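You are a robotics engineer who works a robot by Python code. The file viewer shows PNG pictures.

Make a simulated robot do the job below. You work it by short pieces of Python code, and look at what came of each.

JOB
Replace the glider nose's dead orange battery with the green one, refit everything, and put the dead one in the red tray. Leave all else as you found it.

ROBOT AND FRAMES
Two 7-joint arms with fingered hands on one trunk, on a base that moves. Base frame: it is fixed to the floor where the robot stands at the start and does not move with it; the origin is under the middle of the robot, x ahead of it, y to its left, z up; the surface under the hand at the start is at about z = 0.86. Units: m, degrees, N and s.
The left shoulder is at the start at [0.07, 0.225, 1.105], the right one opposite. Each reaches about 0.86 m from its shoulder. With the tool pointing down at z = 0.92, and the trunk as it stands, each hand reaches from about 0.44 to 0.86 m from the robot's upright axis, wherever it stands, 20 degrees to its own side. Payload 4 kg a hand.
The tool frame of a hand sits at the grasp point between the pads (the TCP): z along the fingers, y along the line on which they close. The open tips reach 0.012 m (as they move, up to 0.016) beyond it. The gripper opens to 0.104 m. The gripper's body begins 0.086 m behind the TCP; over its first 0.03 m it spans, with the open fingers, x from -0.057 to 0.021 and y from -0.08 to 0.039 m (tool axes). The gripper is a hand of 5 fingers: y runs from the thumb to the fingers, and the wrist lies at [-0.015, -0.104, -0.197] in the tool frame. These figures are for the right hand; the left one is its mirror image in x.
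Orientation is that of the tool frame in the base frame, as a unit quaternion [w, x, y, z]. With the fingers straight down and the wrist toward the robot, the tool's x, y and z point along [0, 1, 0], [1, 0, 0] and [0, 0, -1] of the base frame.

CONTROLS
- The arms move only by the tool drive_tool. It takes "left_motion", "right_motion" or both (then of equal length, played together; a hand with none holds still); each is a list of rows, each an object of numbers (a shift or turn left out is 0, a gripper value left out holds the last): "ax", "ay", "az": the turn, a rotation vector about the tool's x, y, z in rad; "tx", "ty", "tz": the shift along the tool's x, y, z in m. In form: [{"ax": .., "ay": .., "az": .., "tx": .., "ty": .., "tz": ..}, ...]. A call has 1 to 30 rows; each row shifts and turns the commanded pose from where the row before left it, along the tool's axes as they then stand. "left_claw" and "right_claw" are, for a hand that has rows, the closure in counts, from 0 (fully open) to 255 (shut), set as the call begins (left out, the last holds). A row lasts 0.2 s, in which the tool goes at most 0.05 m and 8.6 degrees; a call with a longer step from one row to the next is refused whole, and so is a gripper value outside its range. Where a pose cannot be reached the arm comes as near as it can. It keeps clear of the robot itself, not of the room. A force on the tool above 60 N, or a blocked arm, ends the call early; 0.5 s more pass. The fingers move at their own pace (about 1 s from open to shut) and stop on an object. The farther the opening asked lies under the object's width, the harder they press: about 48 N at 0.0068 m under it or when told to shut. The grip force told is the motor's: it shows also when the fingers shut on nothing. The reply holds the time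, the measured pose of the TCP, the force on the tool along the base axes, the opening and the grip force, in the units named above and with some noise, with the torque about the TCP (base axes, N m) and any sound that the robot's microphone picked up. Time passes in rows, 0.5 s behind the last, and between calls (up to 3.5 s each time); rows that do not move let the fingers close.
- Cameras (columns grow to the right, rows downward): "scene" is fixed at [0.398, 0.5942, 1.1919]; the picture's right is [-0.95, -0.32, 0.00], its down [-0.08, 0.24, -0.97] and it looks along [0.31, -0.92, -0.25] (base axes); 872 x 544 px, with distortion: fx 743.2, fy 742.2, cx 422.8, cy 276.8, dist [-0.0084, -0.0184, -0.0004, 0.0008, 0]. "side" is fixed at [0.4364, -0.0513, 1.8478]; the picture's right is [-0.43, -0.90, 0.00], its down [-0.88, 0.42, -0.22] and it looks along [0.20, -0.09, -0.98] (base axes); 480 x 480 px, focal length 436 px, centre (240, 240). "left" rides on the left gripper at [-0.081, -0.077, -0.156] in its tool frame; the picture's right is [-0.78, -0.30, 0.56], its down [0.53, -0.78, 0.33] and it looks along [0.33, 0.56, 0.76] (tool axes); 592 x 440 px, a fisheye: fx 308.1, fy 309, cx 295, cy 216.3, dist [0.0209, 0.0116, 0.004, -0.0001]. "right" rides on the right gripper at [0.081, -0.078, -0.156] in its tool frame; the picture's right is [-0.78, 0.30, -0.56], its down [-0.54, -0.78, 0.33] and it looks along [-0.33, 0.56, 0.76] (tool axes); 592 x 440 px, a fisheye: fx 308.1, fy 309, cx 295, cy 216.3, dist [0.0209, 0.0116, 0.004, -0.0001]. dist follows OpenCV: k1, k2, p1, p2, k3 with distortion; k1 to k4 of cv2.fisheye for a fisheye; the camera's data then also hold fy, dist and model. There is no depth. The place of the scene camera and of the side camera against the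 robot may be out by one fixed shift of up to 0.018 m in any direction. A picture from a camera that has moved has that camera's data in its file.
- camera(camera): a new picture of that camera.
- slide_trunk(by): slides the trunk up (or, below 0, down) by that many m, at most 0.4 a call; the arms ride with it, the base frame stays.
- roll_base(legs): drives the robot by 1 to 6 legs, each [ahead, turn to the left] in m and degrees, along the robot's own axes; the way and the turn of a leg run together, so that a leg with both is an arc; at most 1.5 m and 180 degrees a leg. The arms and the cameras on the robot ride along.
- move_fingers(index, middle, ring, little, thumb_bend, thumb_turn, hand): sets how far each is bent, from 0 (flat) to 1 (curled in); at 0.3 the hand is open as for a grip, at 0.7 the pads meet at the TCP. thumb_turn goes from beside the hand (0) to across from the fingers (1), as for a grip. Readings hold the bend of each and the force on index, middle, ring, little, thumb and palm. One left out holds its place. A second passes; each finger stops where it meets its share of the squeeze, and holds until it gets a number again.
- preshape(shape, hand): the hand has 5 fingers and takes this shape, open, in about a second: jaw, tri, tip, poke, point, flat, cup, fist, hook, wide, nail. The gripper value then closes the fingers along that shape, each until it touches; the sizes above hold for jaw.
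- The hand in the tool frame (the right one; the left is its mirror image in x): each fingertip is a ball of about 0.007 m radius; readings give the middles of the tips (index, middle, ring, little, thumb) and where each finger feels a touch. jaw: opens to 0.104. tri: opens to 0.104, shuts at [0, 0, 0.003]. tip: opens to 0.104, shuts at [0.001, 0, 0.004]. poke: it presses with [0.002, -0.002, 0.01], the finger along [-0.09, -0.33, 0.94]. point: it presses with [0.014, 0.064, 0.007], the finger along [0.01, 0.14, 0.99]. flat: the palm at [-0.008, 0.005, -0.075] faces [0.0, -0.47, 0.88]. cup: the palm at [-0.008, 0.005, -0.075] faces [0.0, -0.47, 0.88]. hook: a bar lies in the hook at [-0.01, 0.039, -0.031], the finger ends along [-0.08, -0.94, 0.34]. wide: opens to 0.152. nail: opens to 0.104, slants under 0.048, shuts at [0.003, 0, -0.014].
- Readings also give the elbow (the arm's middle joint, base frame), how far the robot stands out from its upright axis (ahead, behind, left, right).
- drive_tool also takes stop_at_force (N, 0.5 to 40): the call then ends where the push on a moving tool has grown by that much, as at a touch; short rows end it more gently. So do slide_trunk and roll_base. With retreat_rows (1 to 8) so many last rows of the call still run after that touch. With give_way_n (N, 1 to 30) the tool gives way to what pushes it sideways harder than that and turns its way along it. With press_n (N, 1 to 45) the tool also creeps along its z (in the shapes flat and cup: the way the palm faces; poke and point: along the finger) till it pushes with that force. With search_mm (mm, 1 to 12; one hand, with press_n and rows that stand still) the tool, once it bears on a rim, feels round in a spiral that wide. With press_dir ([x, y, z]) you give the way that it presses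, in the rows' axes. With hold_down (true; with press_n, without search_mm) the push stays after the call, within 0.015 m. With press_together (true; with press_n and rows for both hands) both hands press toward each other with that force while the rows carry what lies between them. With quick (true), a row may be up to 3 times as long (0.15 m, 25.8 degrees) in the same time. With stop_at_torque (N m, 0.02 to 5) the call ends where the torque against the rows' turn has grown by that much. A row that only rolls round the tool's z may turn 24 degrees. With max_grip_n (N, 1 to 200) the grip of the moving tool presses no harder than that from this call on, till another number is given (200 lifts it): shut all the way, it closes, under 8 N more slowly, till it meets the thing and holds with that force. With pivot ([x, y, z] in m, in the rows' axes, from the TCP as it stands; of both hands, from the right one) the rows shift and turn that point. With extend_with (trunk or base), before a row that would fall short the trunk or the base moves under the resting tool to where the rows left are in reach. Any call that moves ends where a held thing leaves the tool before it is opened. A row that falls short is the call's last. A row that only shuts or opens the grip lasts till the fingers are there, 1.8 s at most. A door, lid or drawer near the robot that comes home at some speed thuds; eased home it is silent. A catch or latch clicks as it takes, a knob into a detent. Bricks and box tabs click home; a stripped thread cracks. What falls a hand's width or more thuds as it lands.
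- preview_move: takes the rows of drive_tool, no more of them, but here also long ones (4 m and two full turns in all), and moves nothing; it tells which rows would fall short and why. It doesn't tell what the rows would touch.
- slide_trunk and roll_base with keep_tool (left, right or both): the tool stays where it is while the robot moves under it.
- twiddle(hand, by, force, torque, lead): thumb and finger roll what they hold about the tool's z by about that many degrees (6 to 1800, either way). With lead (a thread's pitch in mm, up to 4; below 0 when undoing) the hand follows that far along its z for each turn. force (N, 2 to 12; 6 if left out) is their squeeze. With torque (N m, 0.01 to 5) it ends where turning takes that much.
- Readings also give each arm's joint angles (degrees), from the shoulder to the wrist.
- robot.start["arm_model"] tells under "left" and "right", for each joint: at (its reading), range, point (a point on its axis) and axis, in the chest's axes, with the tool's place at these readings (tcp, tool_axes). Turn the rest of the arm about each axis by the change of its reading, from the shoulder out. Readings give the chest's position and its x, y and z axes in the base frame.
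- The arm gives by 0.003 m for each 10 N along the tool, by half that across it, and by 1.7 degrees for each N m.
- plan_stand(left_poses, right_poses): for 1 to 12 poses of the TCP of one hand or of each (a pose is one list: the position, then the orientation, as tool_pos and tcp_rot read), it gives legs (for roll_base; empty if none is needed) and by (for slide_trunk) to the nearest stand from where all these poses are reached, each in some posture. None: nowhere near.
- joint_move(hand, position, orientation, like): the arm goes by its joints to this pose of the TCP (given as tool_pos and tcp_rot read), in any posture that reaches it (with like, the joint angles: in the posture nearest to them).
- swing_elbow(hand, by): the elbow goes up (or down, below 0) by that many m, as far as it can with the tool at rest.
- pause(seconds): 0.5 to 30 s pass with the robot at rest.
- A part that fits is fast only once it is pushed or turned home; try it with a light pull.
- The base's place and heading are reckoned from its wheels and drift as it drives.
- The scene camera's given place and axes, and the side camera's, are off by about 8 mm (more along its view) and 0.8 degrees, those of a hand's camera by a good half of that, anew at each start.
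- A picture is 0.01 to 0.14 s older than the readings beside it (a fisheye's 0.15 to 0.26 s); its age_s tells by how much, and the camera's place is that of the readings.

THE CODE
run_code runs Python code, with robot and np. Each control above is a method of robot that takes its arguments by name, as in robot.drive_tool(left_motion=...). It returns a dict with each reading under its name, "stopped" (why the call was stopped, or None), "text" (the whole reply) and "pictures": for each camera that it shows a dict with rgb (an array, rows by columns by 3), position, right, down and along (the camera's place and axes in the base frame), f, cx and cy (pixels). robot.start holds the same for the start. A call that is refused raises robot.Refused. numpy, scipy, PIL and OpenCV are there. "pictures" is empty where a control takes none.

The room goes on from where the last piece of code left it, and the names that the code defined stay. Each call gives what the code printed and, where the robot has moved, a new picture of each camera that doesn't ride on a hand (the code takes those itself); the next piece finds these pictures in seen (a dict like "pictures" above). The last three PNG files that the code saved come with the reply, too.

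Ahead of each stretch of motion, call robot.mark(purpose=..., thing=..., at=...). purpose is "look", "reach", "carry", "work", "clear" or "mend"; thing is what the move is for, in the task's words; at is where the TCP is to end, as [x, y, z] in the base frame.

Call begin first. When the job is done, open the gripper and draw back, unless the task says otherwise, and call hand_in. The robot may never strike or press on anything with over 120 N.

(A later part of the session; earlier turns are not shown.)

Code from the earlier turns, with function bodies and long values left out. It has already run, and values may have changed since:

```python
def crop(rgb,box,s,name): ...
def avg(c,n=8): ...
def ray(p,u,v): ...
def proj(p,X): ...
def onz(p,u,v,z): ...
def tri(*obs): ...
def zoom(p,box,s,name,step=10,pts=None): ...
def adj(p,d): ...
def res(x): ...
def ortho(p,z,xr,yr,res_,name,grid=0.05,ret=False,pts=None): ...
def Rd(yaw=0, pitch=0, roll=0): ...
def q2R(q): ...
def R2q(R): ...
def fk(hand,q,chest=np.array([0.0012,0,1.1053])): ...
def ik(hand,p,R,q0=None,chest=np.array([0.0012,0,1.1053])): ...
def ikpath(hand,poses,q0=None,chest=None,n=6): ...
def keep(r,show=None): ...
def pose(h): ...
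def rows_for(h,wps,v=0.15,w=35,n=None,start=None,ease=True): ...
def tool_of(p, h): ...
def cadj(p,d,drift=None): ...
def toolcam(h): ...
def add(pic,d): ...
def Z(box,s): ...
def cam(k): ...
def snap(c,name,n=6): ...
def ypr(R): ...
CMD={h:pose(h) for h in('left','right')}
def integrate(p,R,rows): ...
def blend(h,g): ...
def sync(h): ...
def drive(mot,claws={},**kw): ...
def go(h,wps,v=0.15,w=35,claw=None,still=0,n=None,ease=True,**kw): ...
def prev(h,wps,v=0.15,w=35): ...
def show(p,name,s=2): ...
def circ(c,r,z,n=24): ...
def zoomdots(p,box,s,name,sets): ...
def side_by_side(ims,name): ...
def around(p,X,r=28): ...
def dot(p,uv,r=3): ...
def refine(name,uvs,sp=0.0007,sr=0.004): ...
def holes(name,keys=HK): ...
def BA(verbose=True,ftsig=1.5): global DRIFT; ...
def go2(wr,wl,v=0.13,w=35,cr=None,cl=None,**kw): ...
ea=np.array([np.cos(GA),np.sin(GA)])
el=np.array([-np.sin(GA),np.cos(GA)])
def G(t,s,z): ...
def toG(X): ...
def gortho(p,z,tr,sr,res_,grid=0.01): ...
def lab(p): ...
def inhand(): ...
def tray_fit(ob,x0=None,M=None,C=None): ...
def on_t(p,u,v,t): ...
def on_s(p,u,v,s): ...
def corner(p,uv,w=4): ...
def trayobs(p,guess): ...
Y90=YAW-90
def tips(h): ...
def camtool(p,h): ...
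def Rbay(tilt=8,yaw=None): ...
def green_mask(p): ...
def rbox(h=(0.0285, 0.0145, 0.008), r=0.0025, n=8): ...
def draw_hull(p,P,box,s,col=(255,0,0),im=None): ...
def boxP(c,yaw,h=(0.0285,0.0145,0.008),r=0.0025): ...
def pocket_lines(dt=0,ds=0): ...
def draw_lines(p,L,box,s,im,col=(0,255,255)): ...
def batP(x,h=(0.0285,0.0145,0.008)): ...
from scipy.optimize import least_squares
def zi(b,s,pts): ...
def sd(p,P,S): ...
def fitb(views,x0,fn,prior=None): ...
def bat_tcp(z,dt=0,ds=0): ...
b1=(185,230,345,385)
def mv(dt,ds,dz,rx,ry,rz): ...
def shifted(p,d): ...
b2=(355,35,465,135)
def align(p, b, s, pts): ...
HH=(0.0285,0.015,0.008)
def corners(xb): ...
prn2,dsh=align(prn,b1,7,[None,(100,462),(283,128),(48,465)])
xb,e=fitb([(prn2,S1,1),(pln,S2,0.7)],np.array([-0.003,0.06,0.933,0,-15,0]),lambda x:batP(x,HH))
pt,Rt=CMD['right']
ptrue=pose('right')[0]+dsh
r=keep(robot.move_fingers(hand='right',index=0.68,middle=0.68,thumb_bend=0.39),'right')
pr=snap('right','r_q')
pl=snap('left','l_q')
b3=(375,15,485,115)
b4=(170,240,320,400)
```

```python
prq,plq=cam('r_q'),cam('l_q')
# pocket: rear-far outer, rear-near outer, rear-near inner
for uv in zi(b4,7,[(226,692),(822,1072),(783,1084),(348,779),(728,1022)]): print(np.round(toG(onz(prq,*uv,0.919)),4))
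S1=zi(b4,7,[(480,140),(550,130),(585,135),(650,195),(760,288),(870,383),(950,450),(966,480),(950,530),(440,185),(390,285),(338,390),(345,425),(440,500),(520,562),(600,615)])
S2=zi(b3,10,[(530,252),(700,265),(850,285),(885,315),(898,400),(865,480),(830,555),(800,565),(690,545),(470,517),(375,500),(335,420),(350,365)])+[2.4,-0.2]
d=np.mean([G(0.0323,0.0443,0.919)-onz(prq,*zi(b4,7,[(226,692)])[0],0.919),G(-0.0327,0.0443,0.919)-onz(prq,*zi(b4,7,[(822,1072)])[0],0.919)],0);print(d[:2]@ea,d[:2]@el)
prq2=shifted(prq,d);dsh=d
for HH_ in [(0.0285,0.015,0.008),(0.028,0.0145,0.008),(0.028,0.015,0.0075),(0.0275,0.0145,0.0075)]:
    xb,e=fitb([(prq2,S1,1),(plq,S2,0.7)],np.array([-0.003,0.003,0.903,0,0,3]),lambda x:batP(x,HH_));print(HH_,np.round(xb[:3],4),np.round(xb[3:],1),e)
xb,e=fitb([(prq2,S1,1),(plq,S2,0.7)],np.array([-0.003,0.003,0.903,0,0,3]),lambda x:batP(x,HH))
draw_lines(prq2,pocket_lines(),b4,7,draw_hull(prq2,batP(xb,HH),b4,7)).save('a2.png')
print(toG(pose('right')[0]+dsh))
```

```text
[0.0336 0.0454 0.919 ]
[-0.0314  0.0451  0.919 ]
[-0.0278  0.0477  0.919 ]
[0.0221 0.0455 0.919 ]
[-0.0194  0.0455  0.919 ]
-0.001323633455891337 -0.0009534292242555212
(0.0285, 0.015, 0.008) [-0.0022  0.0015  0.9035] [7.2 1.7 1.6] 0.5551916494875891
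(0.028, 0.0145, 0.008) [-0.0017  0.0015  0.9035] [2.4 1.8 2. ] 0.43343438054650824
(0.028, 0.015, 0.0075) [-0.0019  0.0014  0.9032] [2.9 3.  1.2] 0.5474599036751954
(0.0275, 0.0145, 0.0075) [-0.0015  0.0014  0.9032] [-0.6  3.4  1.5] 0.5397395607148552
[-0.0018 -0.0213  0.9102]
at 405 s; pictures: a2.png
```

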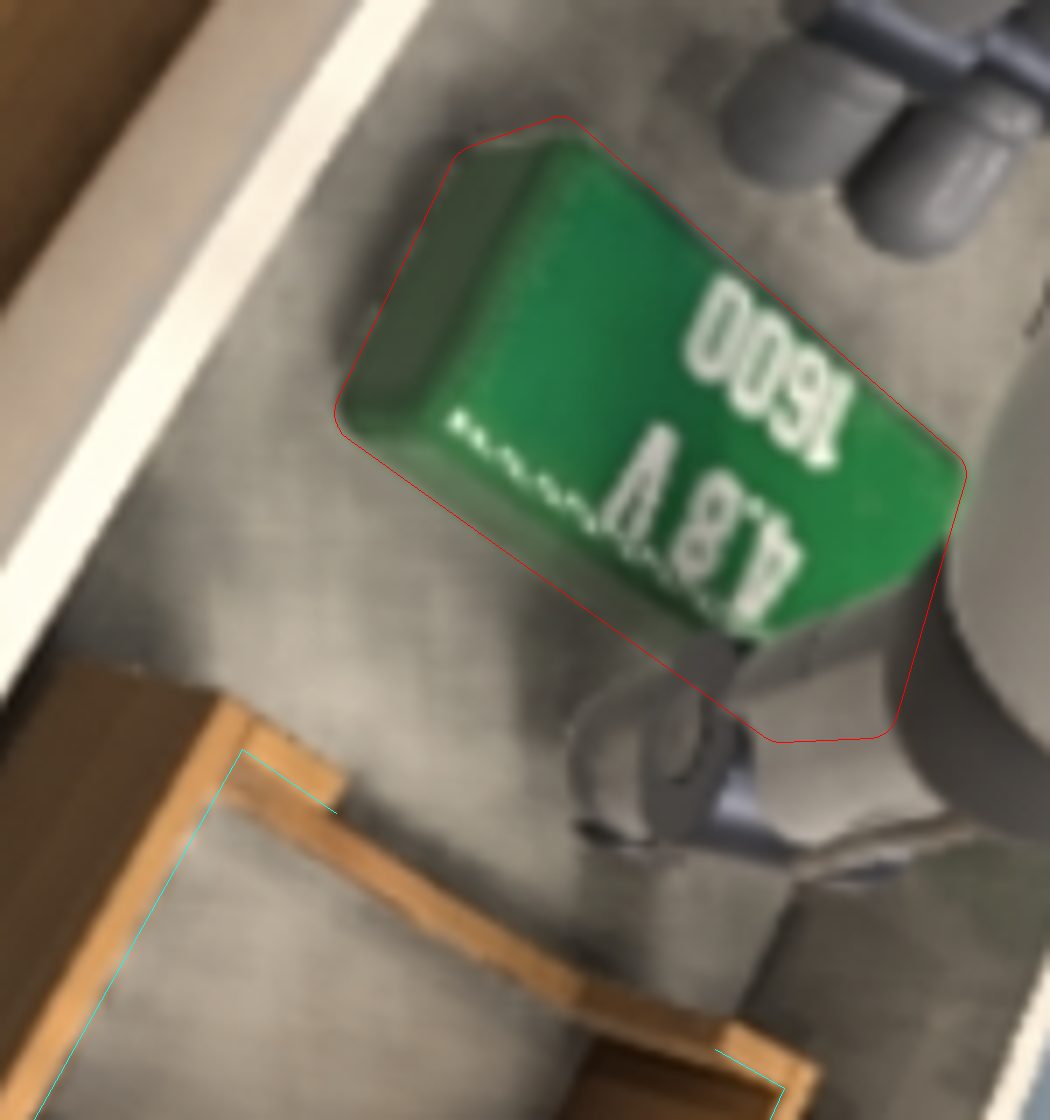

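```python
HH=(0.028,0.0145,0.008)
pt,Rt=CMD['right'];off=pt-(pose('right')[0]+dsh);print(off)
RG2=Rbay(5.5,Y90+1.8)
tg=G(0.0003,-0.0197,0.9095)+off*[1,1,0]
robot.mark(purpose='mend',thing='green battery, fresh grip',at=[float(x) for x in tg])
r=go('right',[(tg,RG2)],v=0.02,w=14)
r=keep(robot.move_fingers(hand='right',index=0.715,middle=0.715,thumb_bend=0.42),'right');print(r['right_fingertips'])
r=go('right',[(np.r_[CMD['right'][0][:2],0.9045],RG2)],v=0.008,stop_at_force=2)
pr=snap('right','r_s');pl=snap('left','l_s')
print(toG(pose('right')[0]),np.round([toG(q) for q in tips('right')[[0,1,4]]],4))
zoom(pr,b4,7,'a1.png');zoom(pl,b3,10,'a2.png')
```

```text
[0.00136083 0.00089954 0.        ]
t=407.2 right pos [0.5938, -0.2089, 0.9099] ypr [-90.7, -5.4, -0.0] F [-0.4, -0.5, -0.3] Tq [-0.01, -0.02, -0.02] w 0.0426 g 0.0 ff [0.0, 0.0, 0.1, 0.0, 0.0, 0.1]
   > right joints allow a turn about the tool's z of: [210.0, -130.0]
t=408.1 right pos [0.5937, -0.209, 0.9097] ypr [-90.7, -5.4, 0.1] F [0.1, 1.0, 0.0] Tq [0.04, 0.03, -0.01] w 0.034 g 0.1 ff [0.1, 0.0, 0.0, 0.0, 0.1, 0.1]
[[0.0054, 0.004, 0.0024], [-0.0107, 0.0053, 0.0015], [-0.0249, -0.0064, -0.0551], [-0.0371, -0.008, -0.0622], [-0.0021, -0.0441, 0.0025]]
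t=409.4 right pos [0.5948, -0.2076, 0.9059] ypr [-90.7, -5.4, 0.1] F [-0.1, 0.6, 0.9] Tq [0.02, -0.01, 0.01] w 0.034 g 0.3 ff [0.0, 0.0, 0.0, 0.0, 0.0, 0.1]
   > right joints allow a turn about the tool's z of: [210.0, -120.0]
[ 0.0026 -0.018   0.9059] [[ 8.100e-03 -2.160e-02  9.031e-01]
 [-8.000e-03 -2.340e-02  9.039e-01]
 [-8.000e-04  2.610e-02  9.075e-01]]
at 409 s; pictures: scene, side, a1.png, a2.png
```

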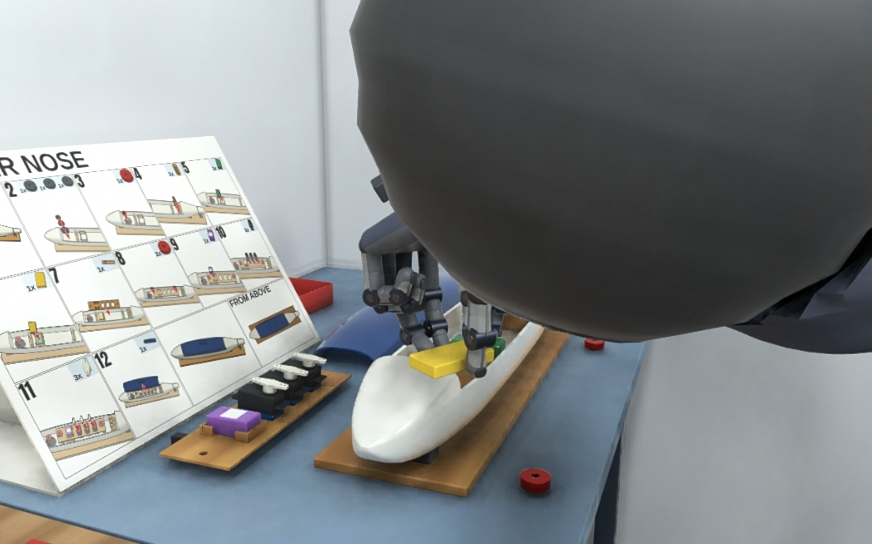

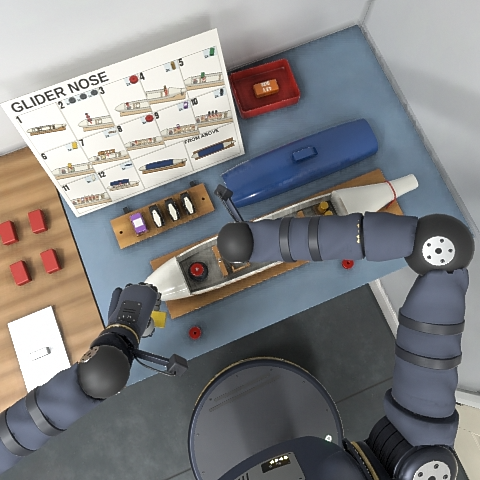

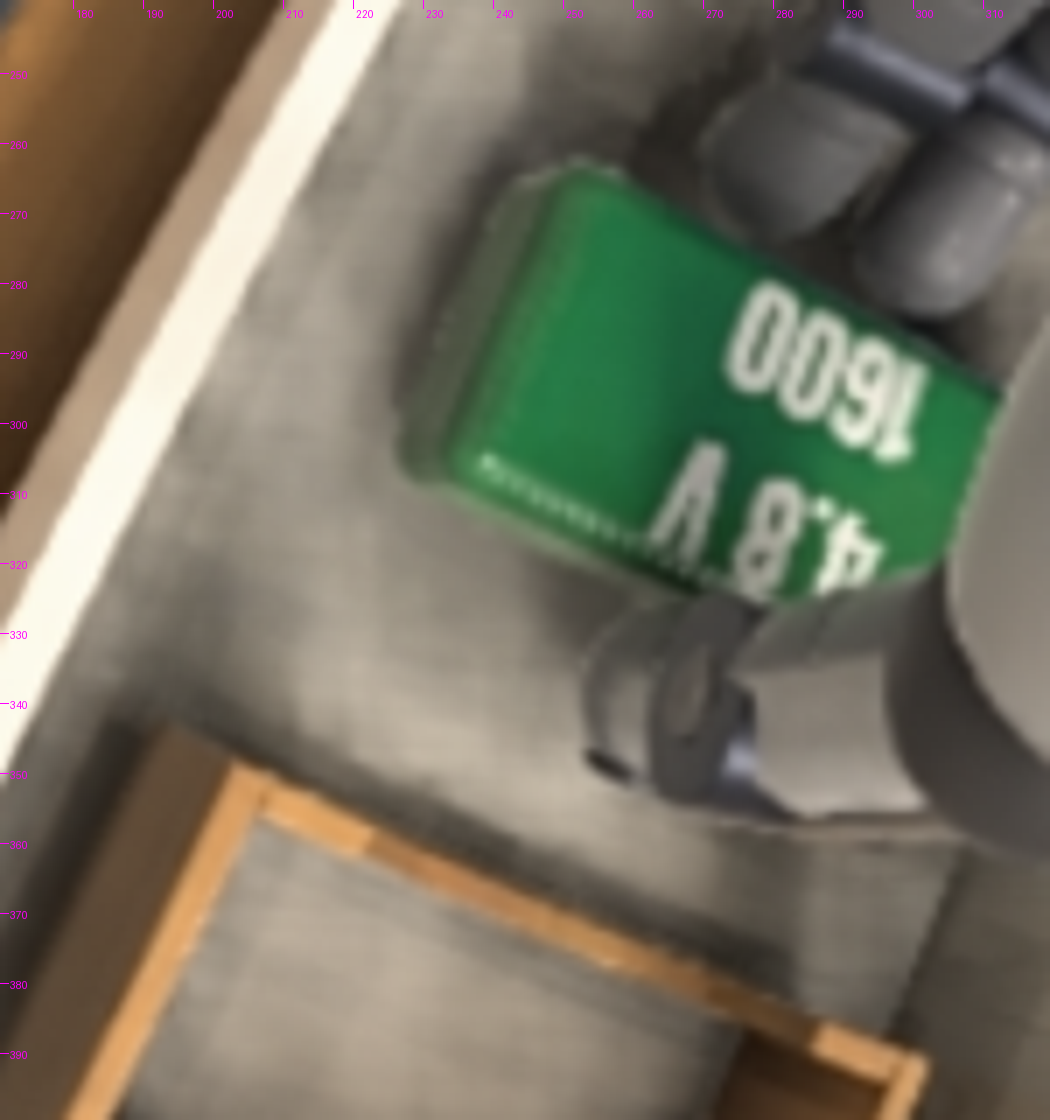

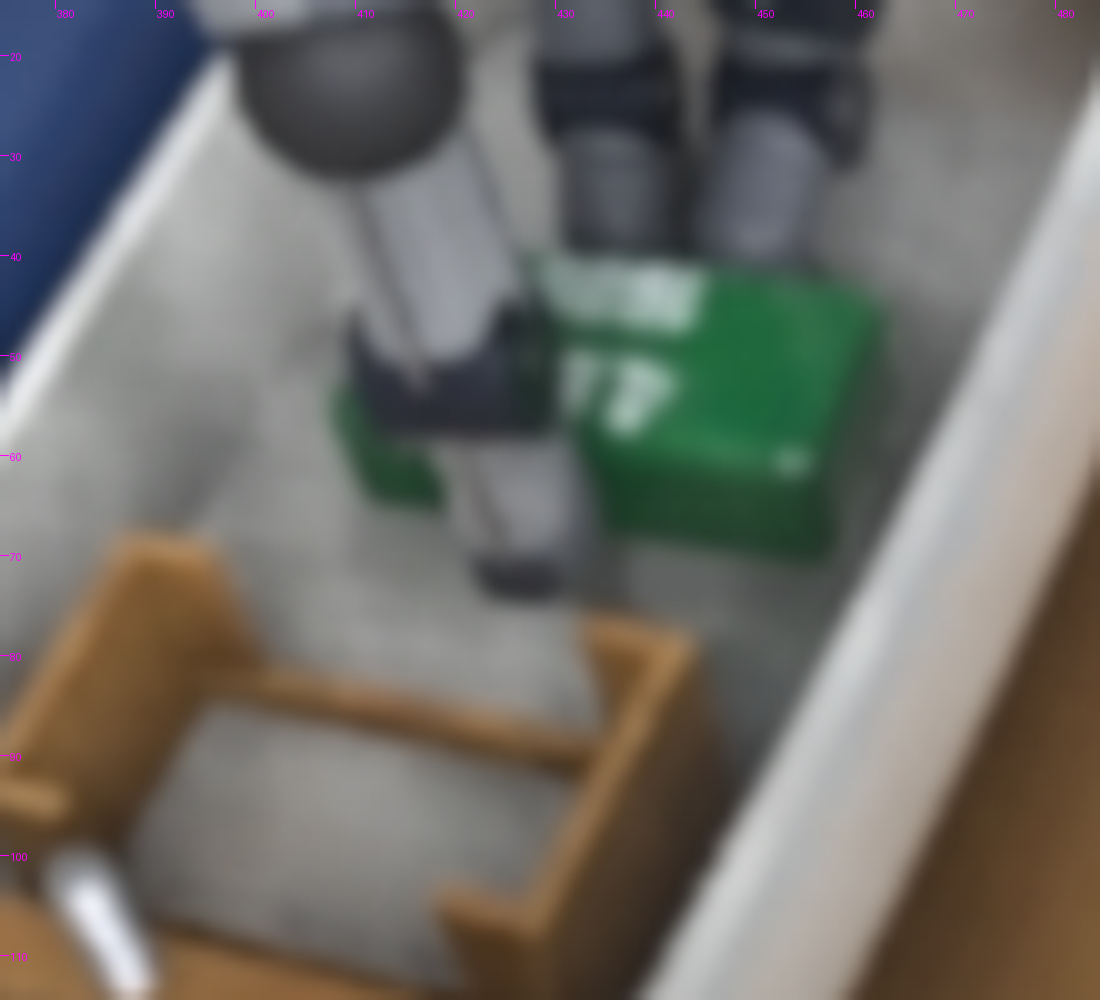

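```python
r=keep(robot.move_fingers(hand='right',index=0.90,middle=0.90,thumb_bend=0.51),'right');print(r['right_fingertips'],r['right_touch'],r['right_bend'])
pr=snap('right','r_t');pl=snap('left','l_t')
zoom(pr,b4,7,'a1.png');zoom(pl,b3,10,'a2.png')
```

```text
t=410.5 right pos [0.5948, -0.2076, 0.9059] ypr [-90.7, -5.4, 0.1] F [-0.3, -0.4, 0.6] Tq [-0.02, -0.05, -0.02] w 0.0263 g 7.5 ff [3.6, 4.3, 0.0, 0.0, 7.8, 0.0]
[[0.0058, 0.001, 0.001], [-0.0089, 0.0001, -0.0007], [-0.0249, -0.0064, -0.0551], [-0.0371, -0.008, -0.0622], [-0.001, -0.0404, 0.0033]] [[0.0058, -0.0039, 0.002], [-0.0084, -0.005, 0.0013], None, None, [-0.0011, -0.0351, 0.0004]] [0.72, 0.73, 0.95, 0.97, 0.51, 1.0]
at 411 s; pictures: scene, side, a1.png, a2.png
```

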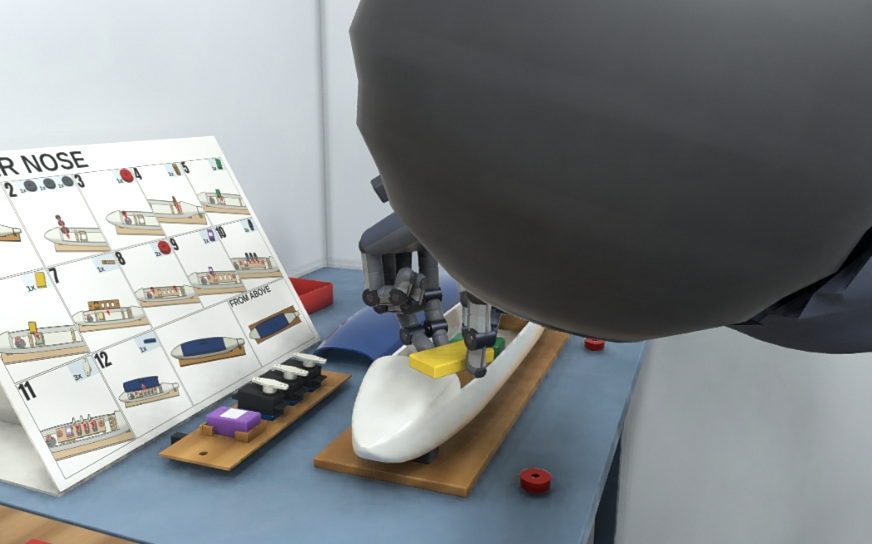

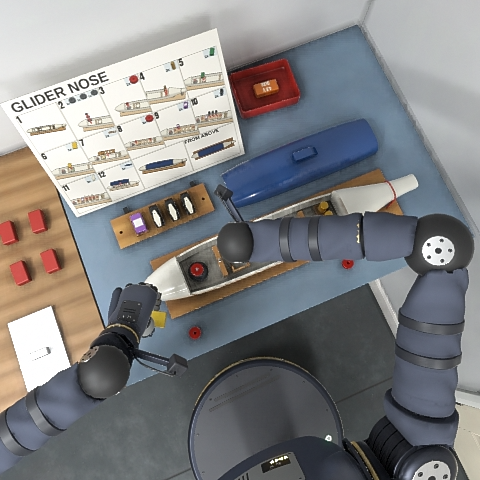

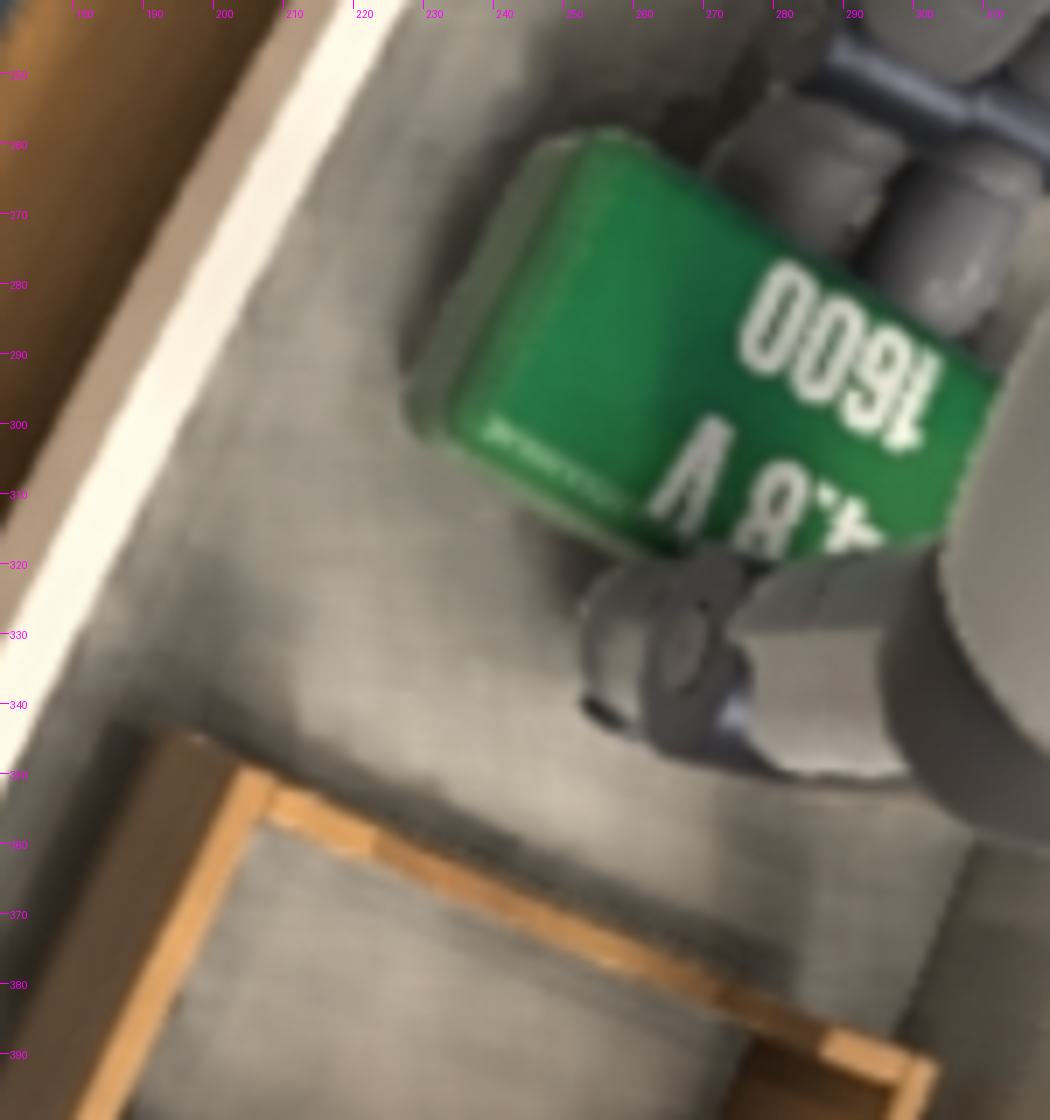

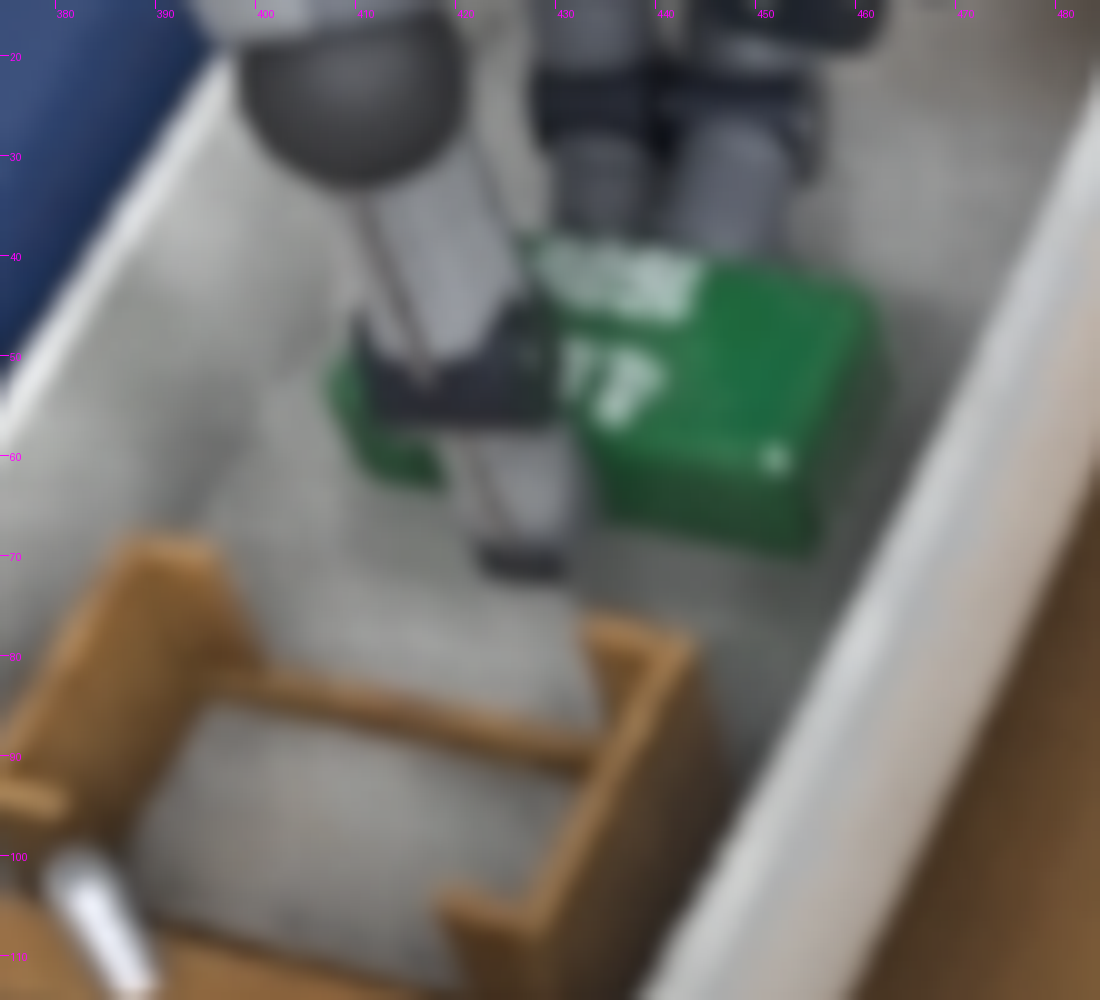

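```python
prt,plt_=cam('r_t'),cam('l_t')
A=onz(prt,*zi(b4,7,[(243,762)])[0],0.919);B=onz(prt,*zi(b4,7,[(938,1068)])[0],0.919);print(toG(A),toG(B))
d=(G(0.0323,0.0443,0.919)-A+G(-0.0327,0.0443,0.919)-B)/2;print(d[:2]@ea,d[:2]@el)
prt2=shifted(prt,d);dsh=d
S1=zi(b4,7,[(545,145),(600,127),(635,135),(680,165),(760,220),(850,283),(980,368),(510,185),(460,280),(405,390),(410,430),(480,482),(560,525),(615,555)])
S2=zi(b3,10,[(530,232),(700,247),(840,275),(878,310),(890,400),(855,480),(818,550),(790,560),(660,527),(610,517),(430,490),(372,478),(328,400),(345,345)])+[2.4,-0.2]
def fitflat(views,x0):
    f=lambda y:np.concatenate([w*sd(p,batP(np.array([y[0]/1000,y[1]/1000,x0[2],0,0,y[2]]),HH),S) for p,S,w in views])
    s=least_squares(f,[x0[0]*1000,x0[1]*1000,x0[5]],jac=lambda y:np.stack([(f(y+0.1*e)-f(y-0.1*e))/0.2 for e in np.eye(3)],1))
    return np.array([s.x[0]/1000,s.x[1]/1000,x0[2],0,0,s.x[2]]),np.std(s.fun)
for z in(0.903,0.9035,0.904):
  for vs in([(prt2,S1,1)],[(plt_,S2,1)]):
    print(z,fitflat(vs,np.array([-0.001,0,z,0,0,0])))
xb,e=fitb([(prt2,S1,1),(plt_,S2,0.7)],np.array([-0.001,0.0,0.903,0,0,0]),lambda x:batP(x,HH));print(np.round(xb,4),e)
xf,e=fitflat([(prt2,S1,1)],np.array([-0.001,0,0.9035,0,0,0]))
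draw_lines(prt2,pocket_lines(),b4,7,draw_hull(prt2,batP(xf,HH),b4,7)).save('a2.png')
gortho(prt2,0.9115,(-0.035,0.035),(-0.025,0.025),0.00008).save('a1.png')
```

```text
[0.0321 0.0444 0.919 ] [-0.0331  0.0446  0.919 ]
0.0002804725889397918 -0.00017228091781245012
0.903 (array([-8.42593604e-04, -4.93054969e-04,  9.03000000e-01,  0.00000000e+00,
        0.00000000e+00, -1.56859336e+00]), np.float64(0.40128963871624024))
0.903 (array([-1.74354747e-04, -2.46568749e-03,  9.03000000e-01,  0.00000000e+00,
        0.00000000e+00,  2.86303122e-01]), np.float64(0.36400090049416567))
0.9035 (array([-6.99629331e-04, -3.40337927e-04,  9.03500000e-01,  0.00000000e+00,
        0.00000000e+00, -1.61768240e+00]), np.float64(0.38153534339357603))
0.9035 (array([-4.58366354e-04, -2.02087863e-03,  9.03500000e-01,  0.00000000e+00,
        0.00000000e+00,  2.53936717e-01]), np.float64(0.3612011053879697))
0.904 (array([-5.56767416e-04, -1.88049214e-04,  9.04000000e-01,  0.00000000e+00,
        0.00000000e+00, -1.66375367e+00]), np.float64(0.3647832667923852))
0.904 (array([-7.42463280e-04, -1.57553110e-03,  9.04000000e-01,  0.00000000e+00,
        0.00000000e+00,  2.28191468e-01]), np.float64(0.3594089288027627))
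[-5.0000e-04 -2.0000e-04  9.0470e-01  8.1090e-01 -6.9900e-02 -1.1534e+00] 0.43759440381423187
at 411 s; pictures: a2.png, a1.png
```

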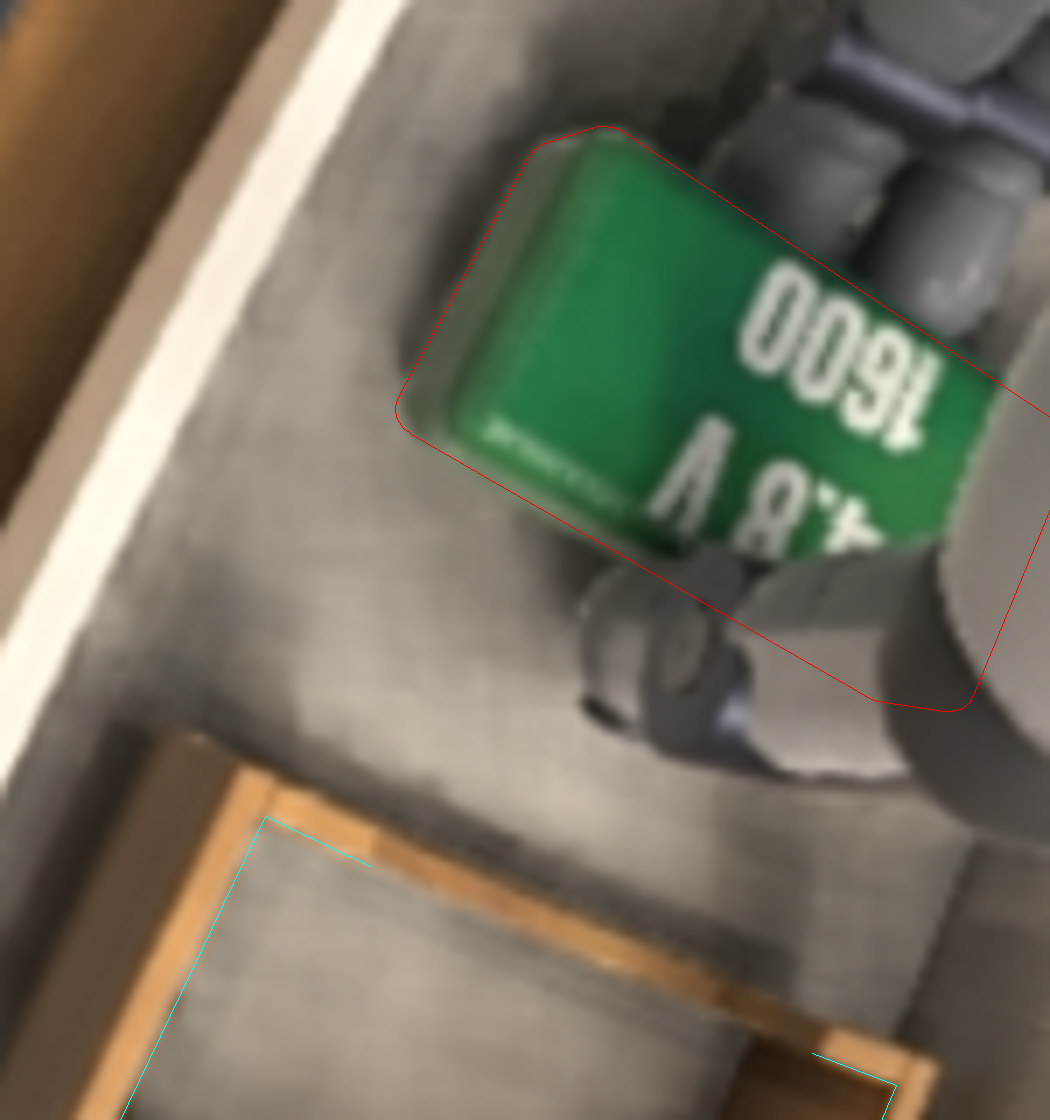

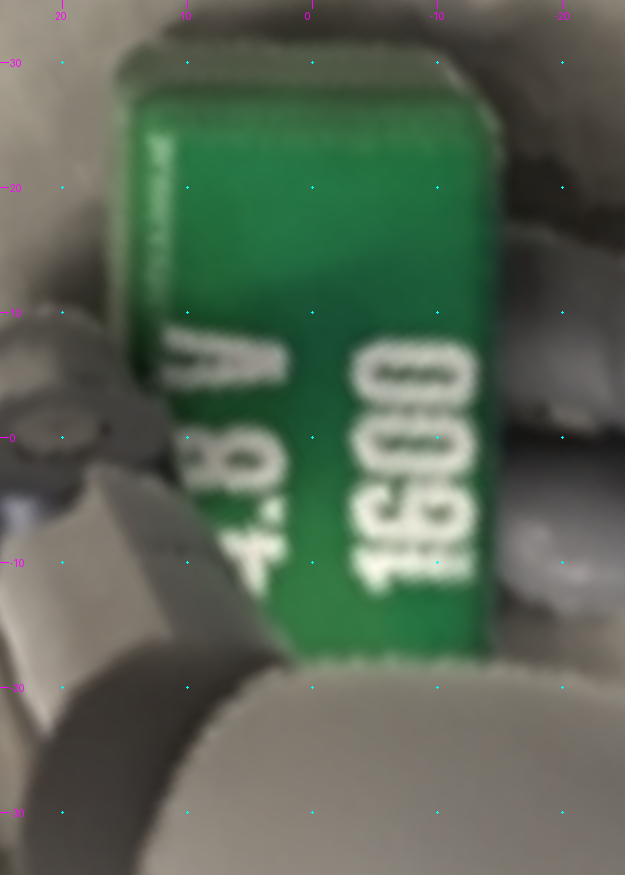

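```python
sync('right')
pt,Rt=CMD['right'];print(toG(pt))
cb=G(-0.001,-0.0003,0.9035)+(pt-(pose('right')[0]+dsh))
robot.mark(purpose='carry',thing='green battery into its pocket',at=[float(x) for x in mv(0.0008,0.0633,0,0,0,1.2)[0]])
r=go('right',[mv(0,0,0.018,0,0,0.3),mv(0.0002,0.010,0.036,0,0,0.8),mv(0.0008,0.055,0.038,0,0,1.2),mv(0.0008,0.0633,0.033,0,0,1.2),mv(0.0008,0.0633,0.027,0,0,1.2)],v=0.045)
print(toG(pose('right')[0]),toG(CMD['right'][0]),r['right_fingertips'])
pr=snap('right','r_u');pl=snap('left','l_u')
b5=(205,240,325,345)
zoom(pr,b5,10,'a1.png');zoom(pl,b2,10,'a2.png')
```

```text
[ 0.0026 -0.018   0.9059]
t=413.5 right pos [0.5982, -0.1449, 0.933] ypr [-89.2, -5.2, -0.1] F [-0.7, -0.4, -0.8] Tq [0.0, 0.01, 0.03] w 0.0268 g 7.9 ff [3.2, 4.5, 0.0, 0.0, 7.6, 0.1]
   > right joints allow a turn about the tool's z of: [210.0, -130.0]
[0.0035 0.0448 0.933 ] [0.0036 0.0452 0.9329] [[0.0054, 0.0011, 0.0012], [-0.0089, 0.0001, -0.0007], [-0.0249, -0.0064, -0.0551], [-0.0371, -0.008, -0.0622], [-0.001, -0.0404, 0.0033]]
at 413 s; pictures: scene, side, a1.png, a2.png
```

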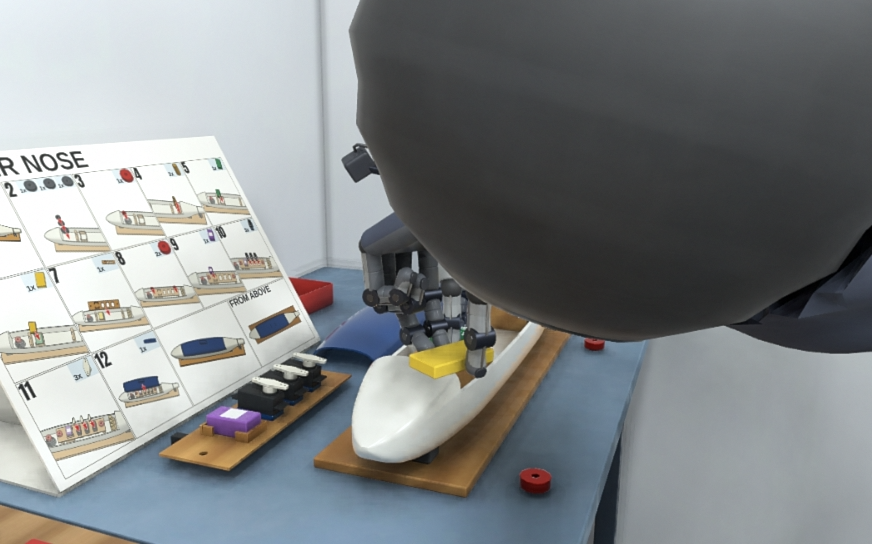

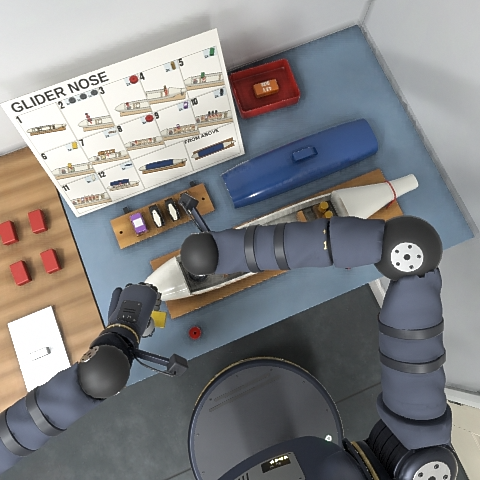

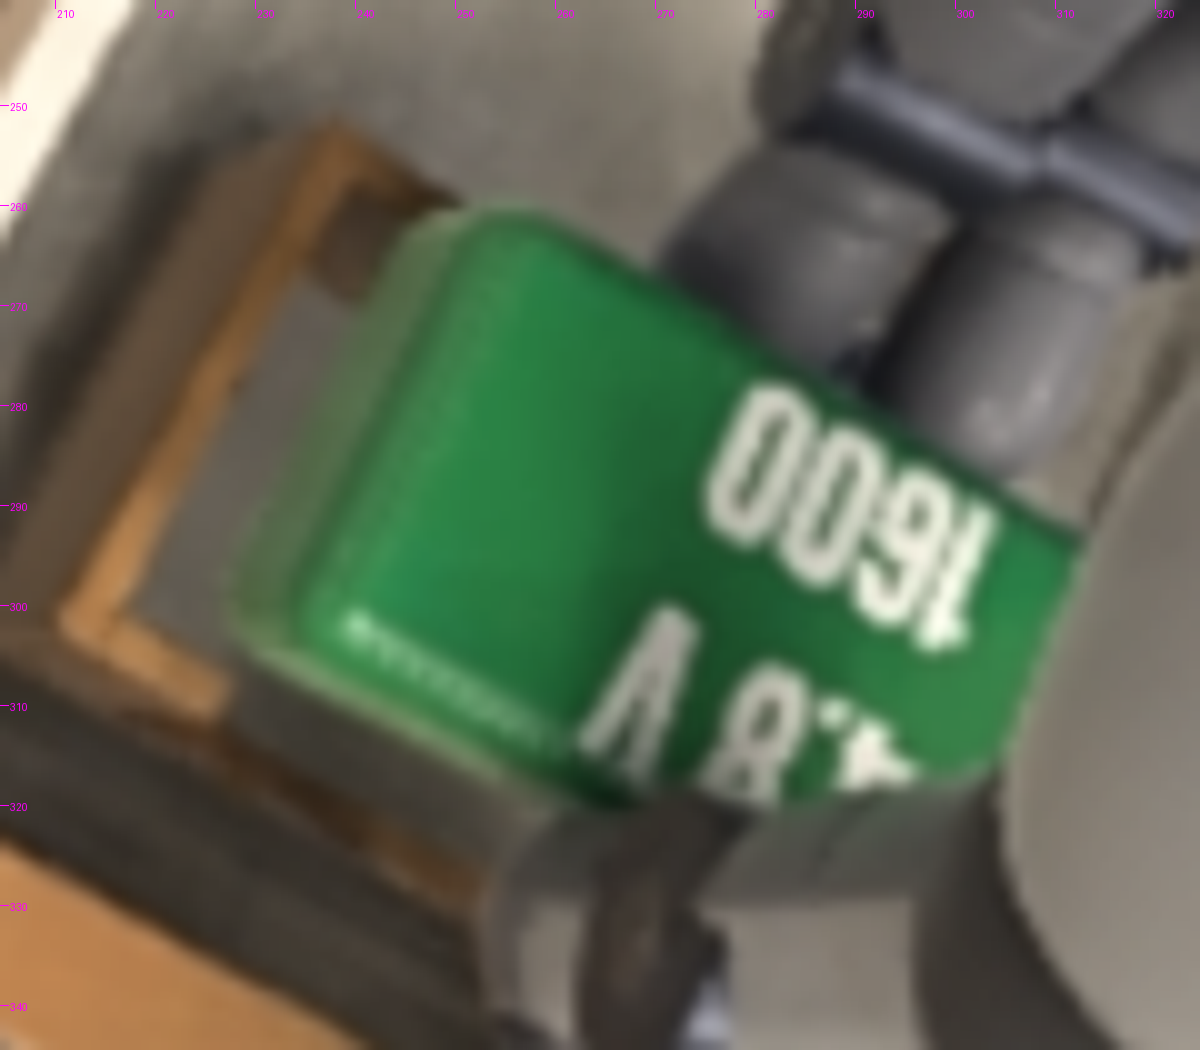

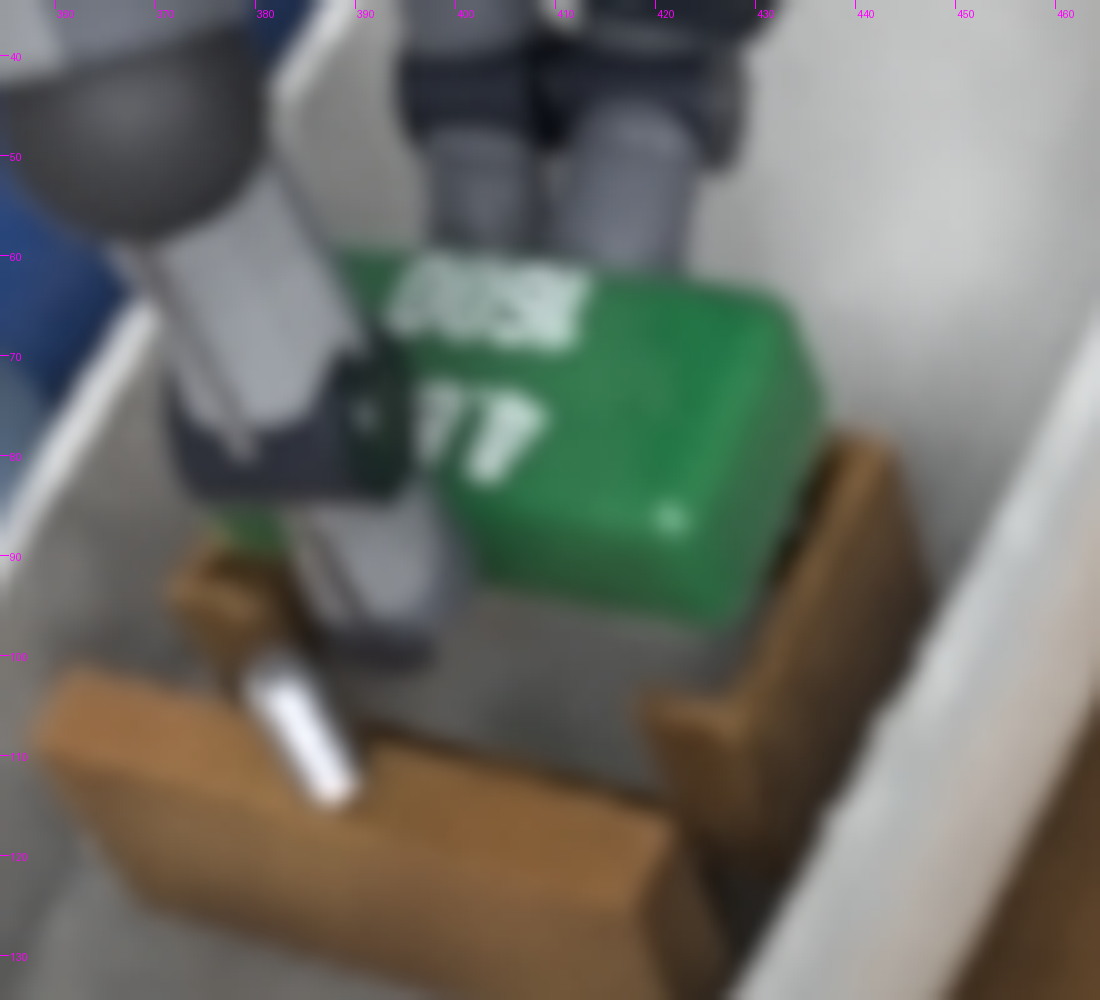

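```python
pru,plu=cam('r_u'),cam('l_u')
pru2,dsh=align(pru,b5,10,[(350,180),(125,612),(335,120),(55,622)])
S1=zi(b5,10,[(420,222),(490,203),(540,207),(600,238),(720,312),(850,392),(1075,533),(385,265),(310,400),(235,560),(228,620),(300,680),(420,748),(520,800)])
S2=zi(b2,10,[(340,243),(500,252),(690,275),(775,290),(805,335),(828,405),(785,510),(740,610),(705,628),(600,608),(490,590),(270,555),(220,540)])+[2.4,-0.2]
xb,e=fitb([(pru2,S1,1),(plu,S2,0.7)],np.array([0,0.063,0.9305,0,0,0]),lambda x:batP(x,HH));corners(xb);print(e)
for z in(0.9295,0.9305,0.9315):
  for vs in([(pru2,S1,1)],[(plu,S2,1)]):
    x,e=fitflat(vs,np.array([0,0.063,z,0,0,0]));print(z,np.round(x[[0,1,5]],4),round(e,2))
draw_lines(pru2,pocket_lines(),b5,10,draw_hull(pru2,batP(xb,HH),b5,10)).save('a2.png')
plu2=dict(plu);plu2['cx']=plu['cx']-2.4;plu2['cy']=plu['cy']+0.2
draw_lines(plu2,pocket_lines(),b2,10,draw_hull(plu2,batP(xb,HH),b2,10)).save('a3.png')
```

```text
shift t,s -0.0022 -0.0015
[-0.0012  0.0627  0.9329] [-1.2 -0.1  2.5] width axis [-2.5 57.2 -1.2]
   [[0.0274, 0.0493, 0.9253], [0.0261, 0.0782, 0.9247]]
   [[-0.0285, 0.0468, 0.9252], [-0.0298, 0.0758, 0.9246]]
0.36239861678468244
0.9295 [-0.0021  0.0618  2.0375] 0.5
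0.9295 [3.0000e-04 6.0000e-02 4.0037e+00] 0.41
0.9305 [-1.8000e-03  6.2100e-02  1.9488e+00] 0.46
0.9305 [-3.0000e-04  6.0700e-02  3.9267e+00] 0.39
0.9315 [-1.5000e-03  6.2400e-02  1.8624e+00] 0.42
0.9315 [-8.0000e-04  6.1500e-02  3.8268e+00] 0.37
at 413 s; pictures: a2.png, a3.png
```

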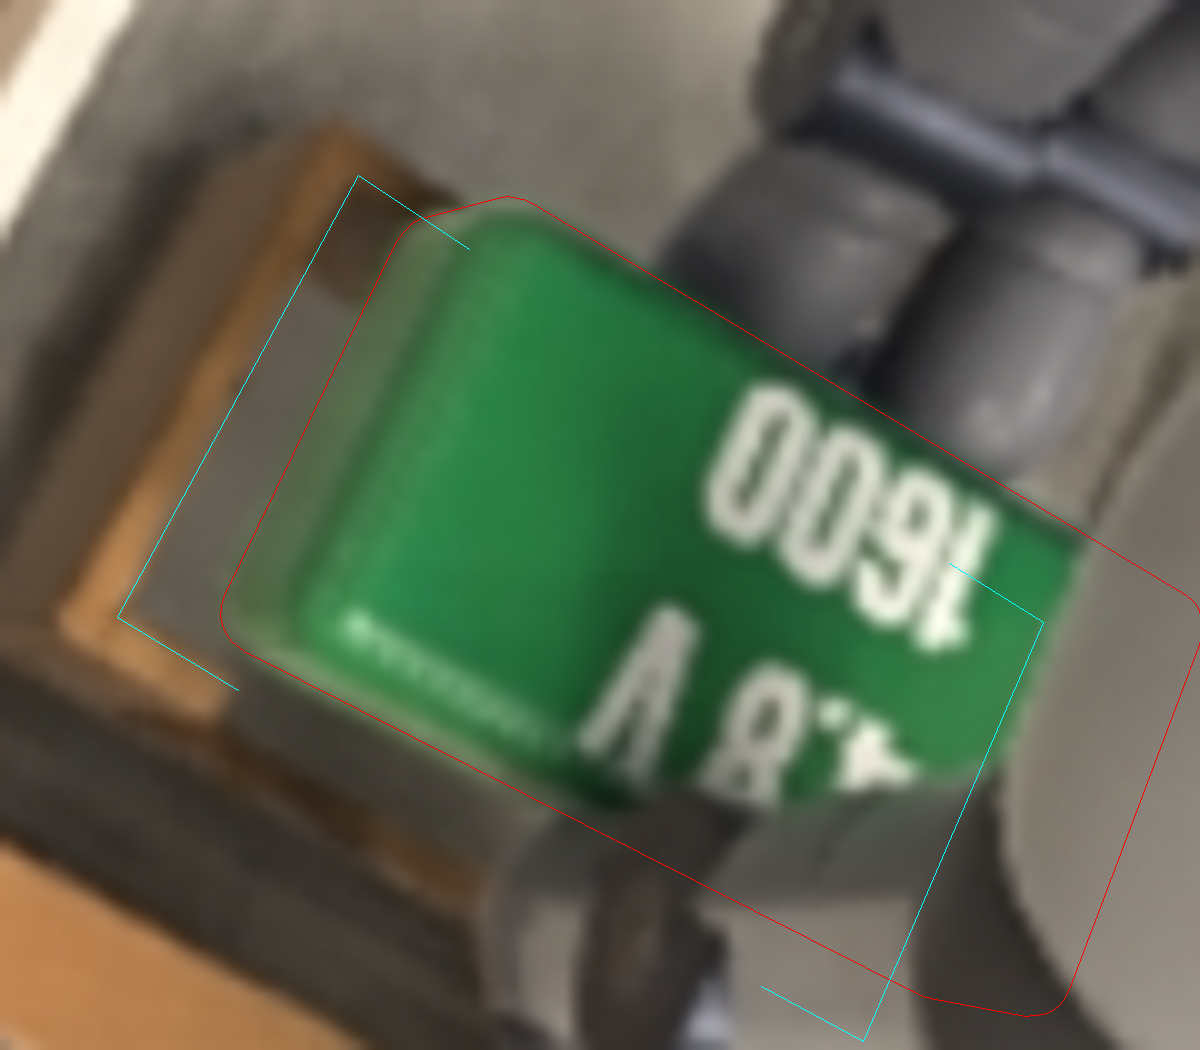

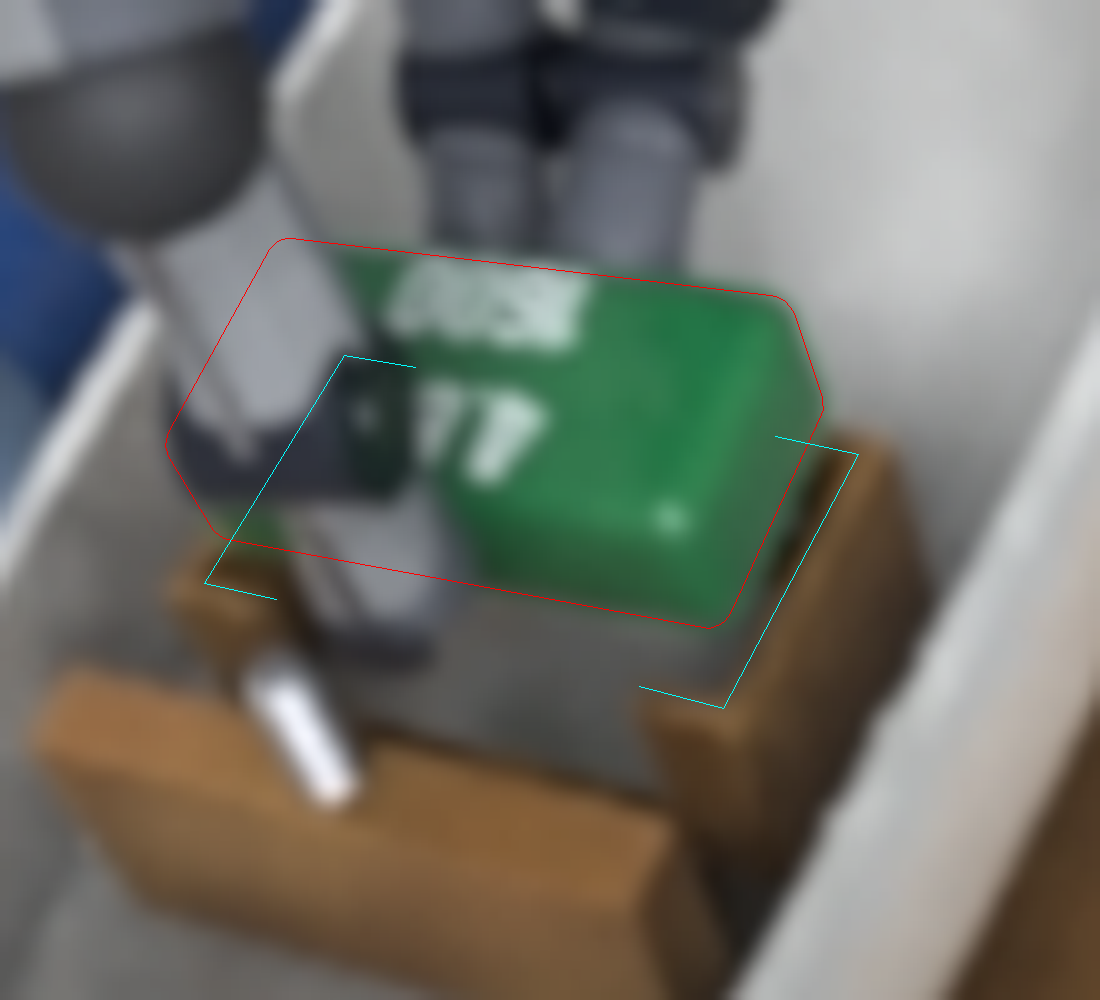

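```python
pt,Rt=CMD['right']
cb=G(*xb[:3])+(pt-(pose('right')[0]+dsh))
r=go('right',[mv(0.0010,0.0003,-0.002,0,0,-2.2),mv(0.0010,0.0003,-0.0045,0,0,-2.2)],v=0.008,w=6,stop_at_force=1.5)
print(toG(pose('right')[0]),toG(CMD['right'][0]),r['right_fingertips'])
pr=snap('right','r_v');pl=snap('left','l_v')
zoom(pr,b5,10,'a1.png');zoom(pl,b2,10,'a2.png')
```

```text
t=414.7 right pos [0.5989, -0.1457, 0.9277] ypr [-91.5, -5.7, -0.3] F [0.7, -0.3, -0.4] Tq [-0.07, 0.02, -0.02] w 0.0268 g 7.6 ff [3.3, 4.5, 0.0, 0.0, 7.8, 0.0]
   > right joints allow a turn about the tool's z of: [210.0, -140.0]
[0.0042 0.044  0.9277] [0.004  0.0449 0.9282] [[0.0054, 0.0011, 0.0012], [-0.0089, 0.0001, -0.0007], [-0.0249, -0.0064, -0.0551], [-0.0371, -0.008, -0.0622], [-0.001, -0.0404, 0.0033]]
at 415 s; pictures: scene, side, a1.png, a2.png
```

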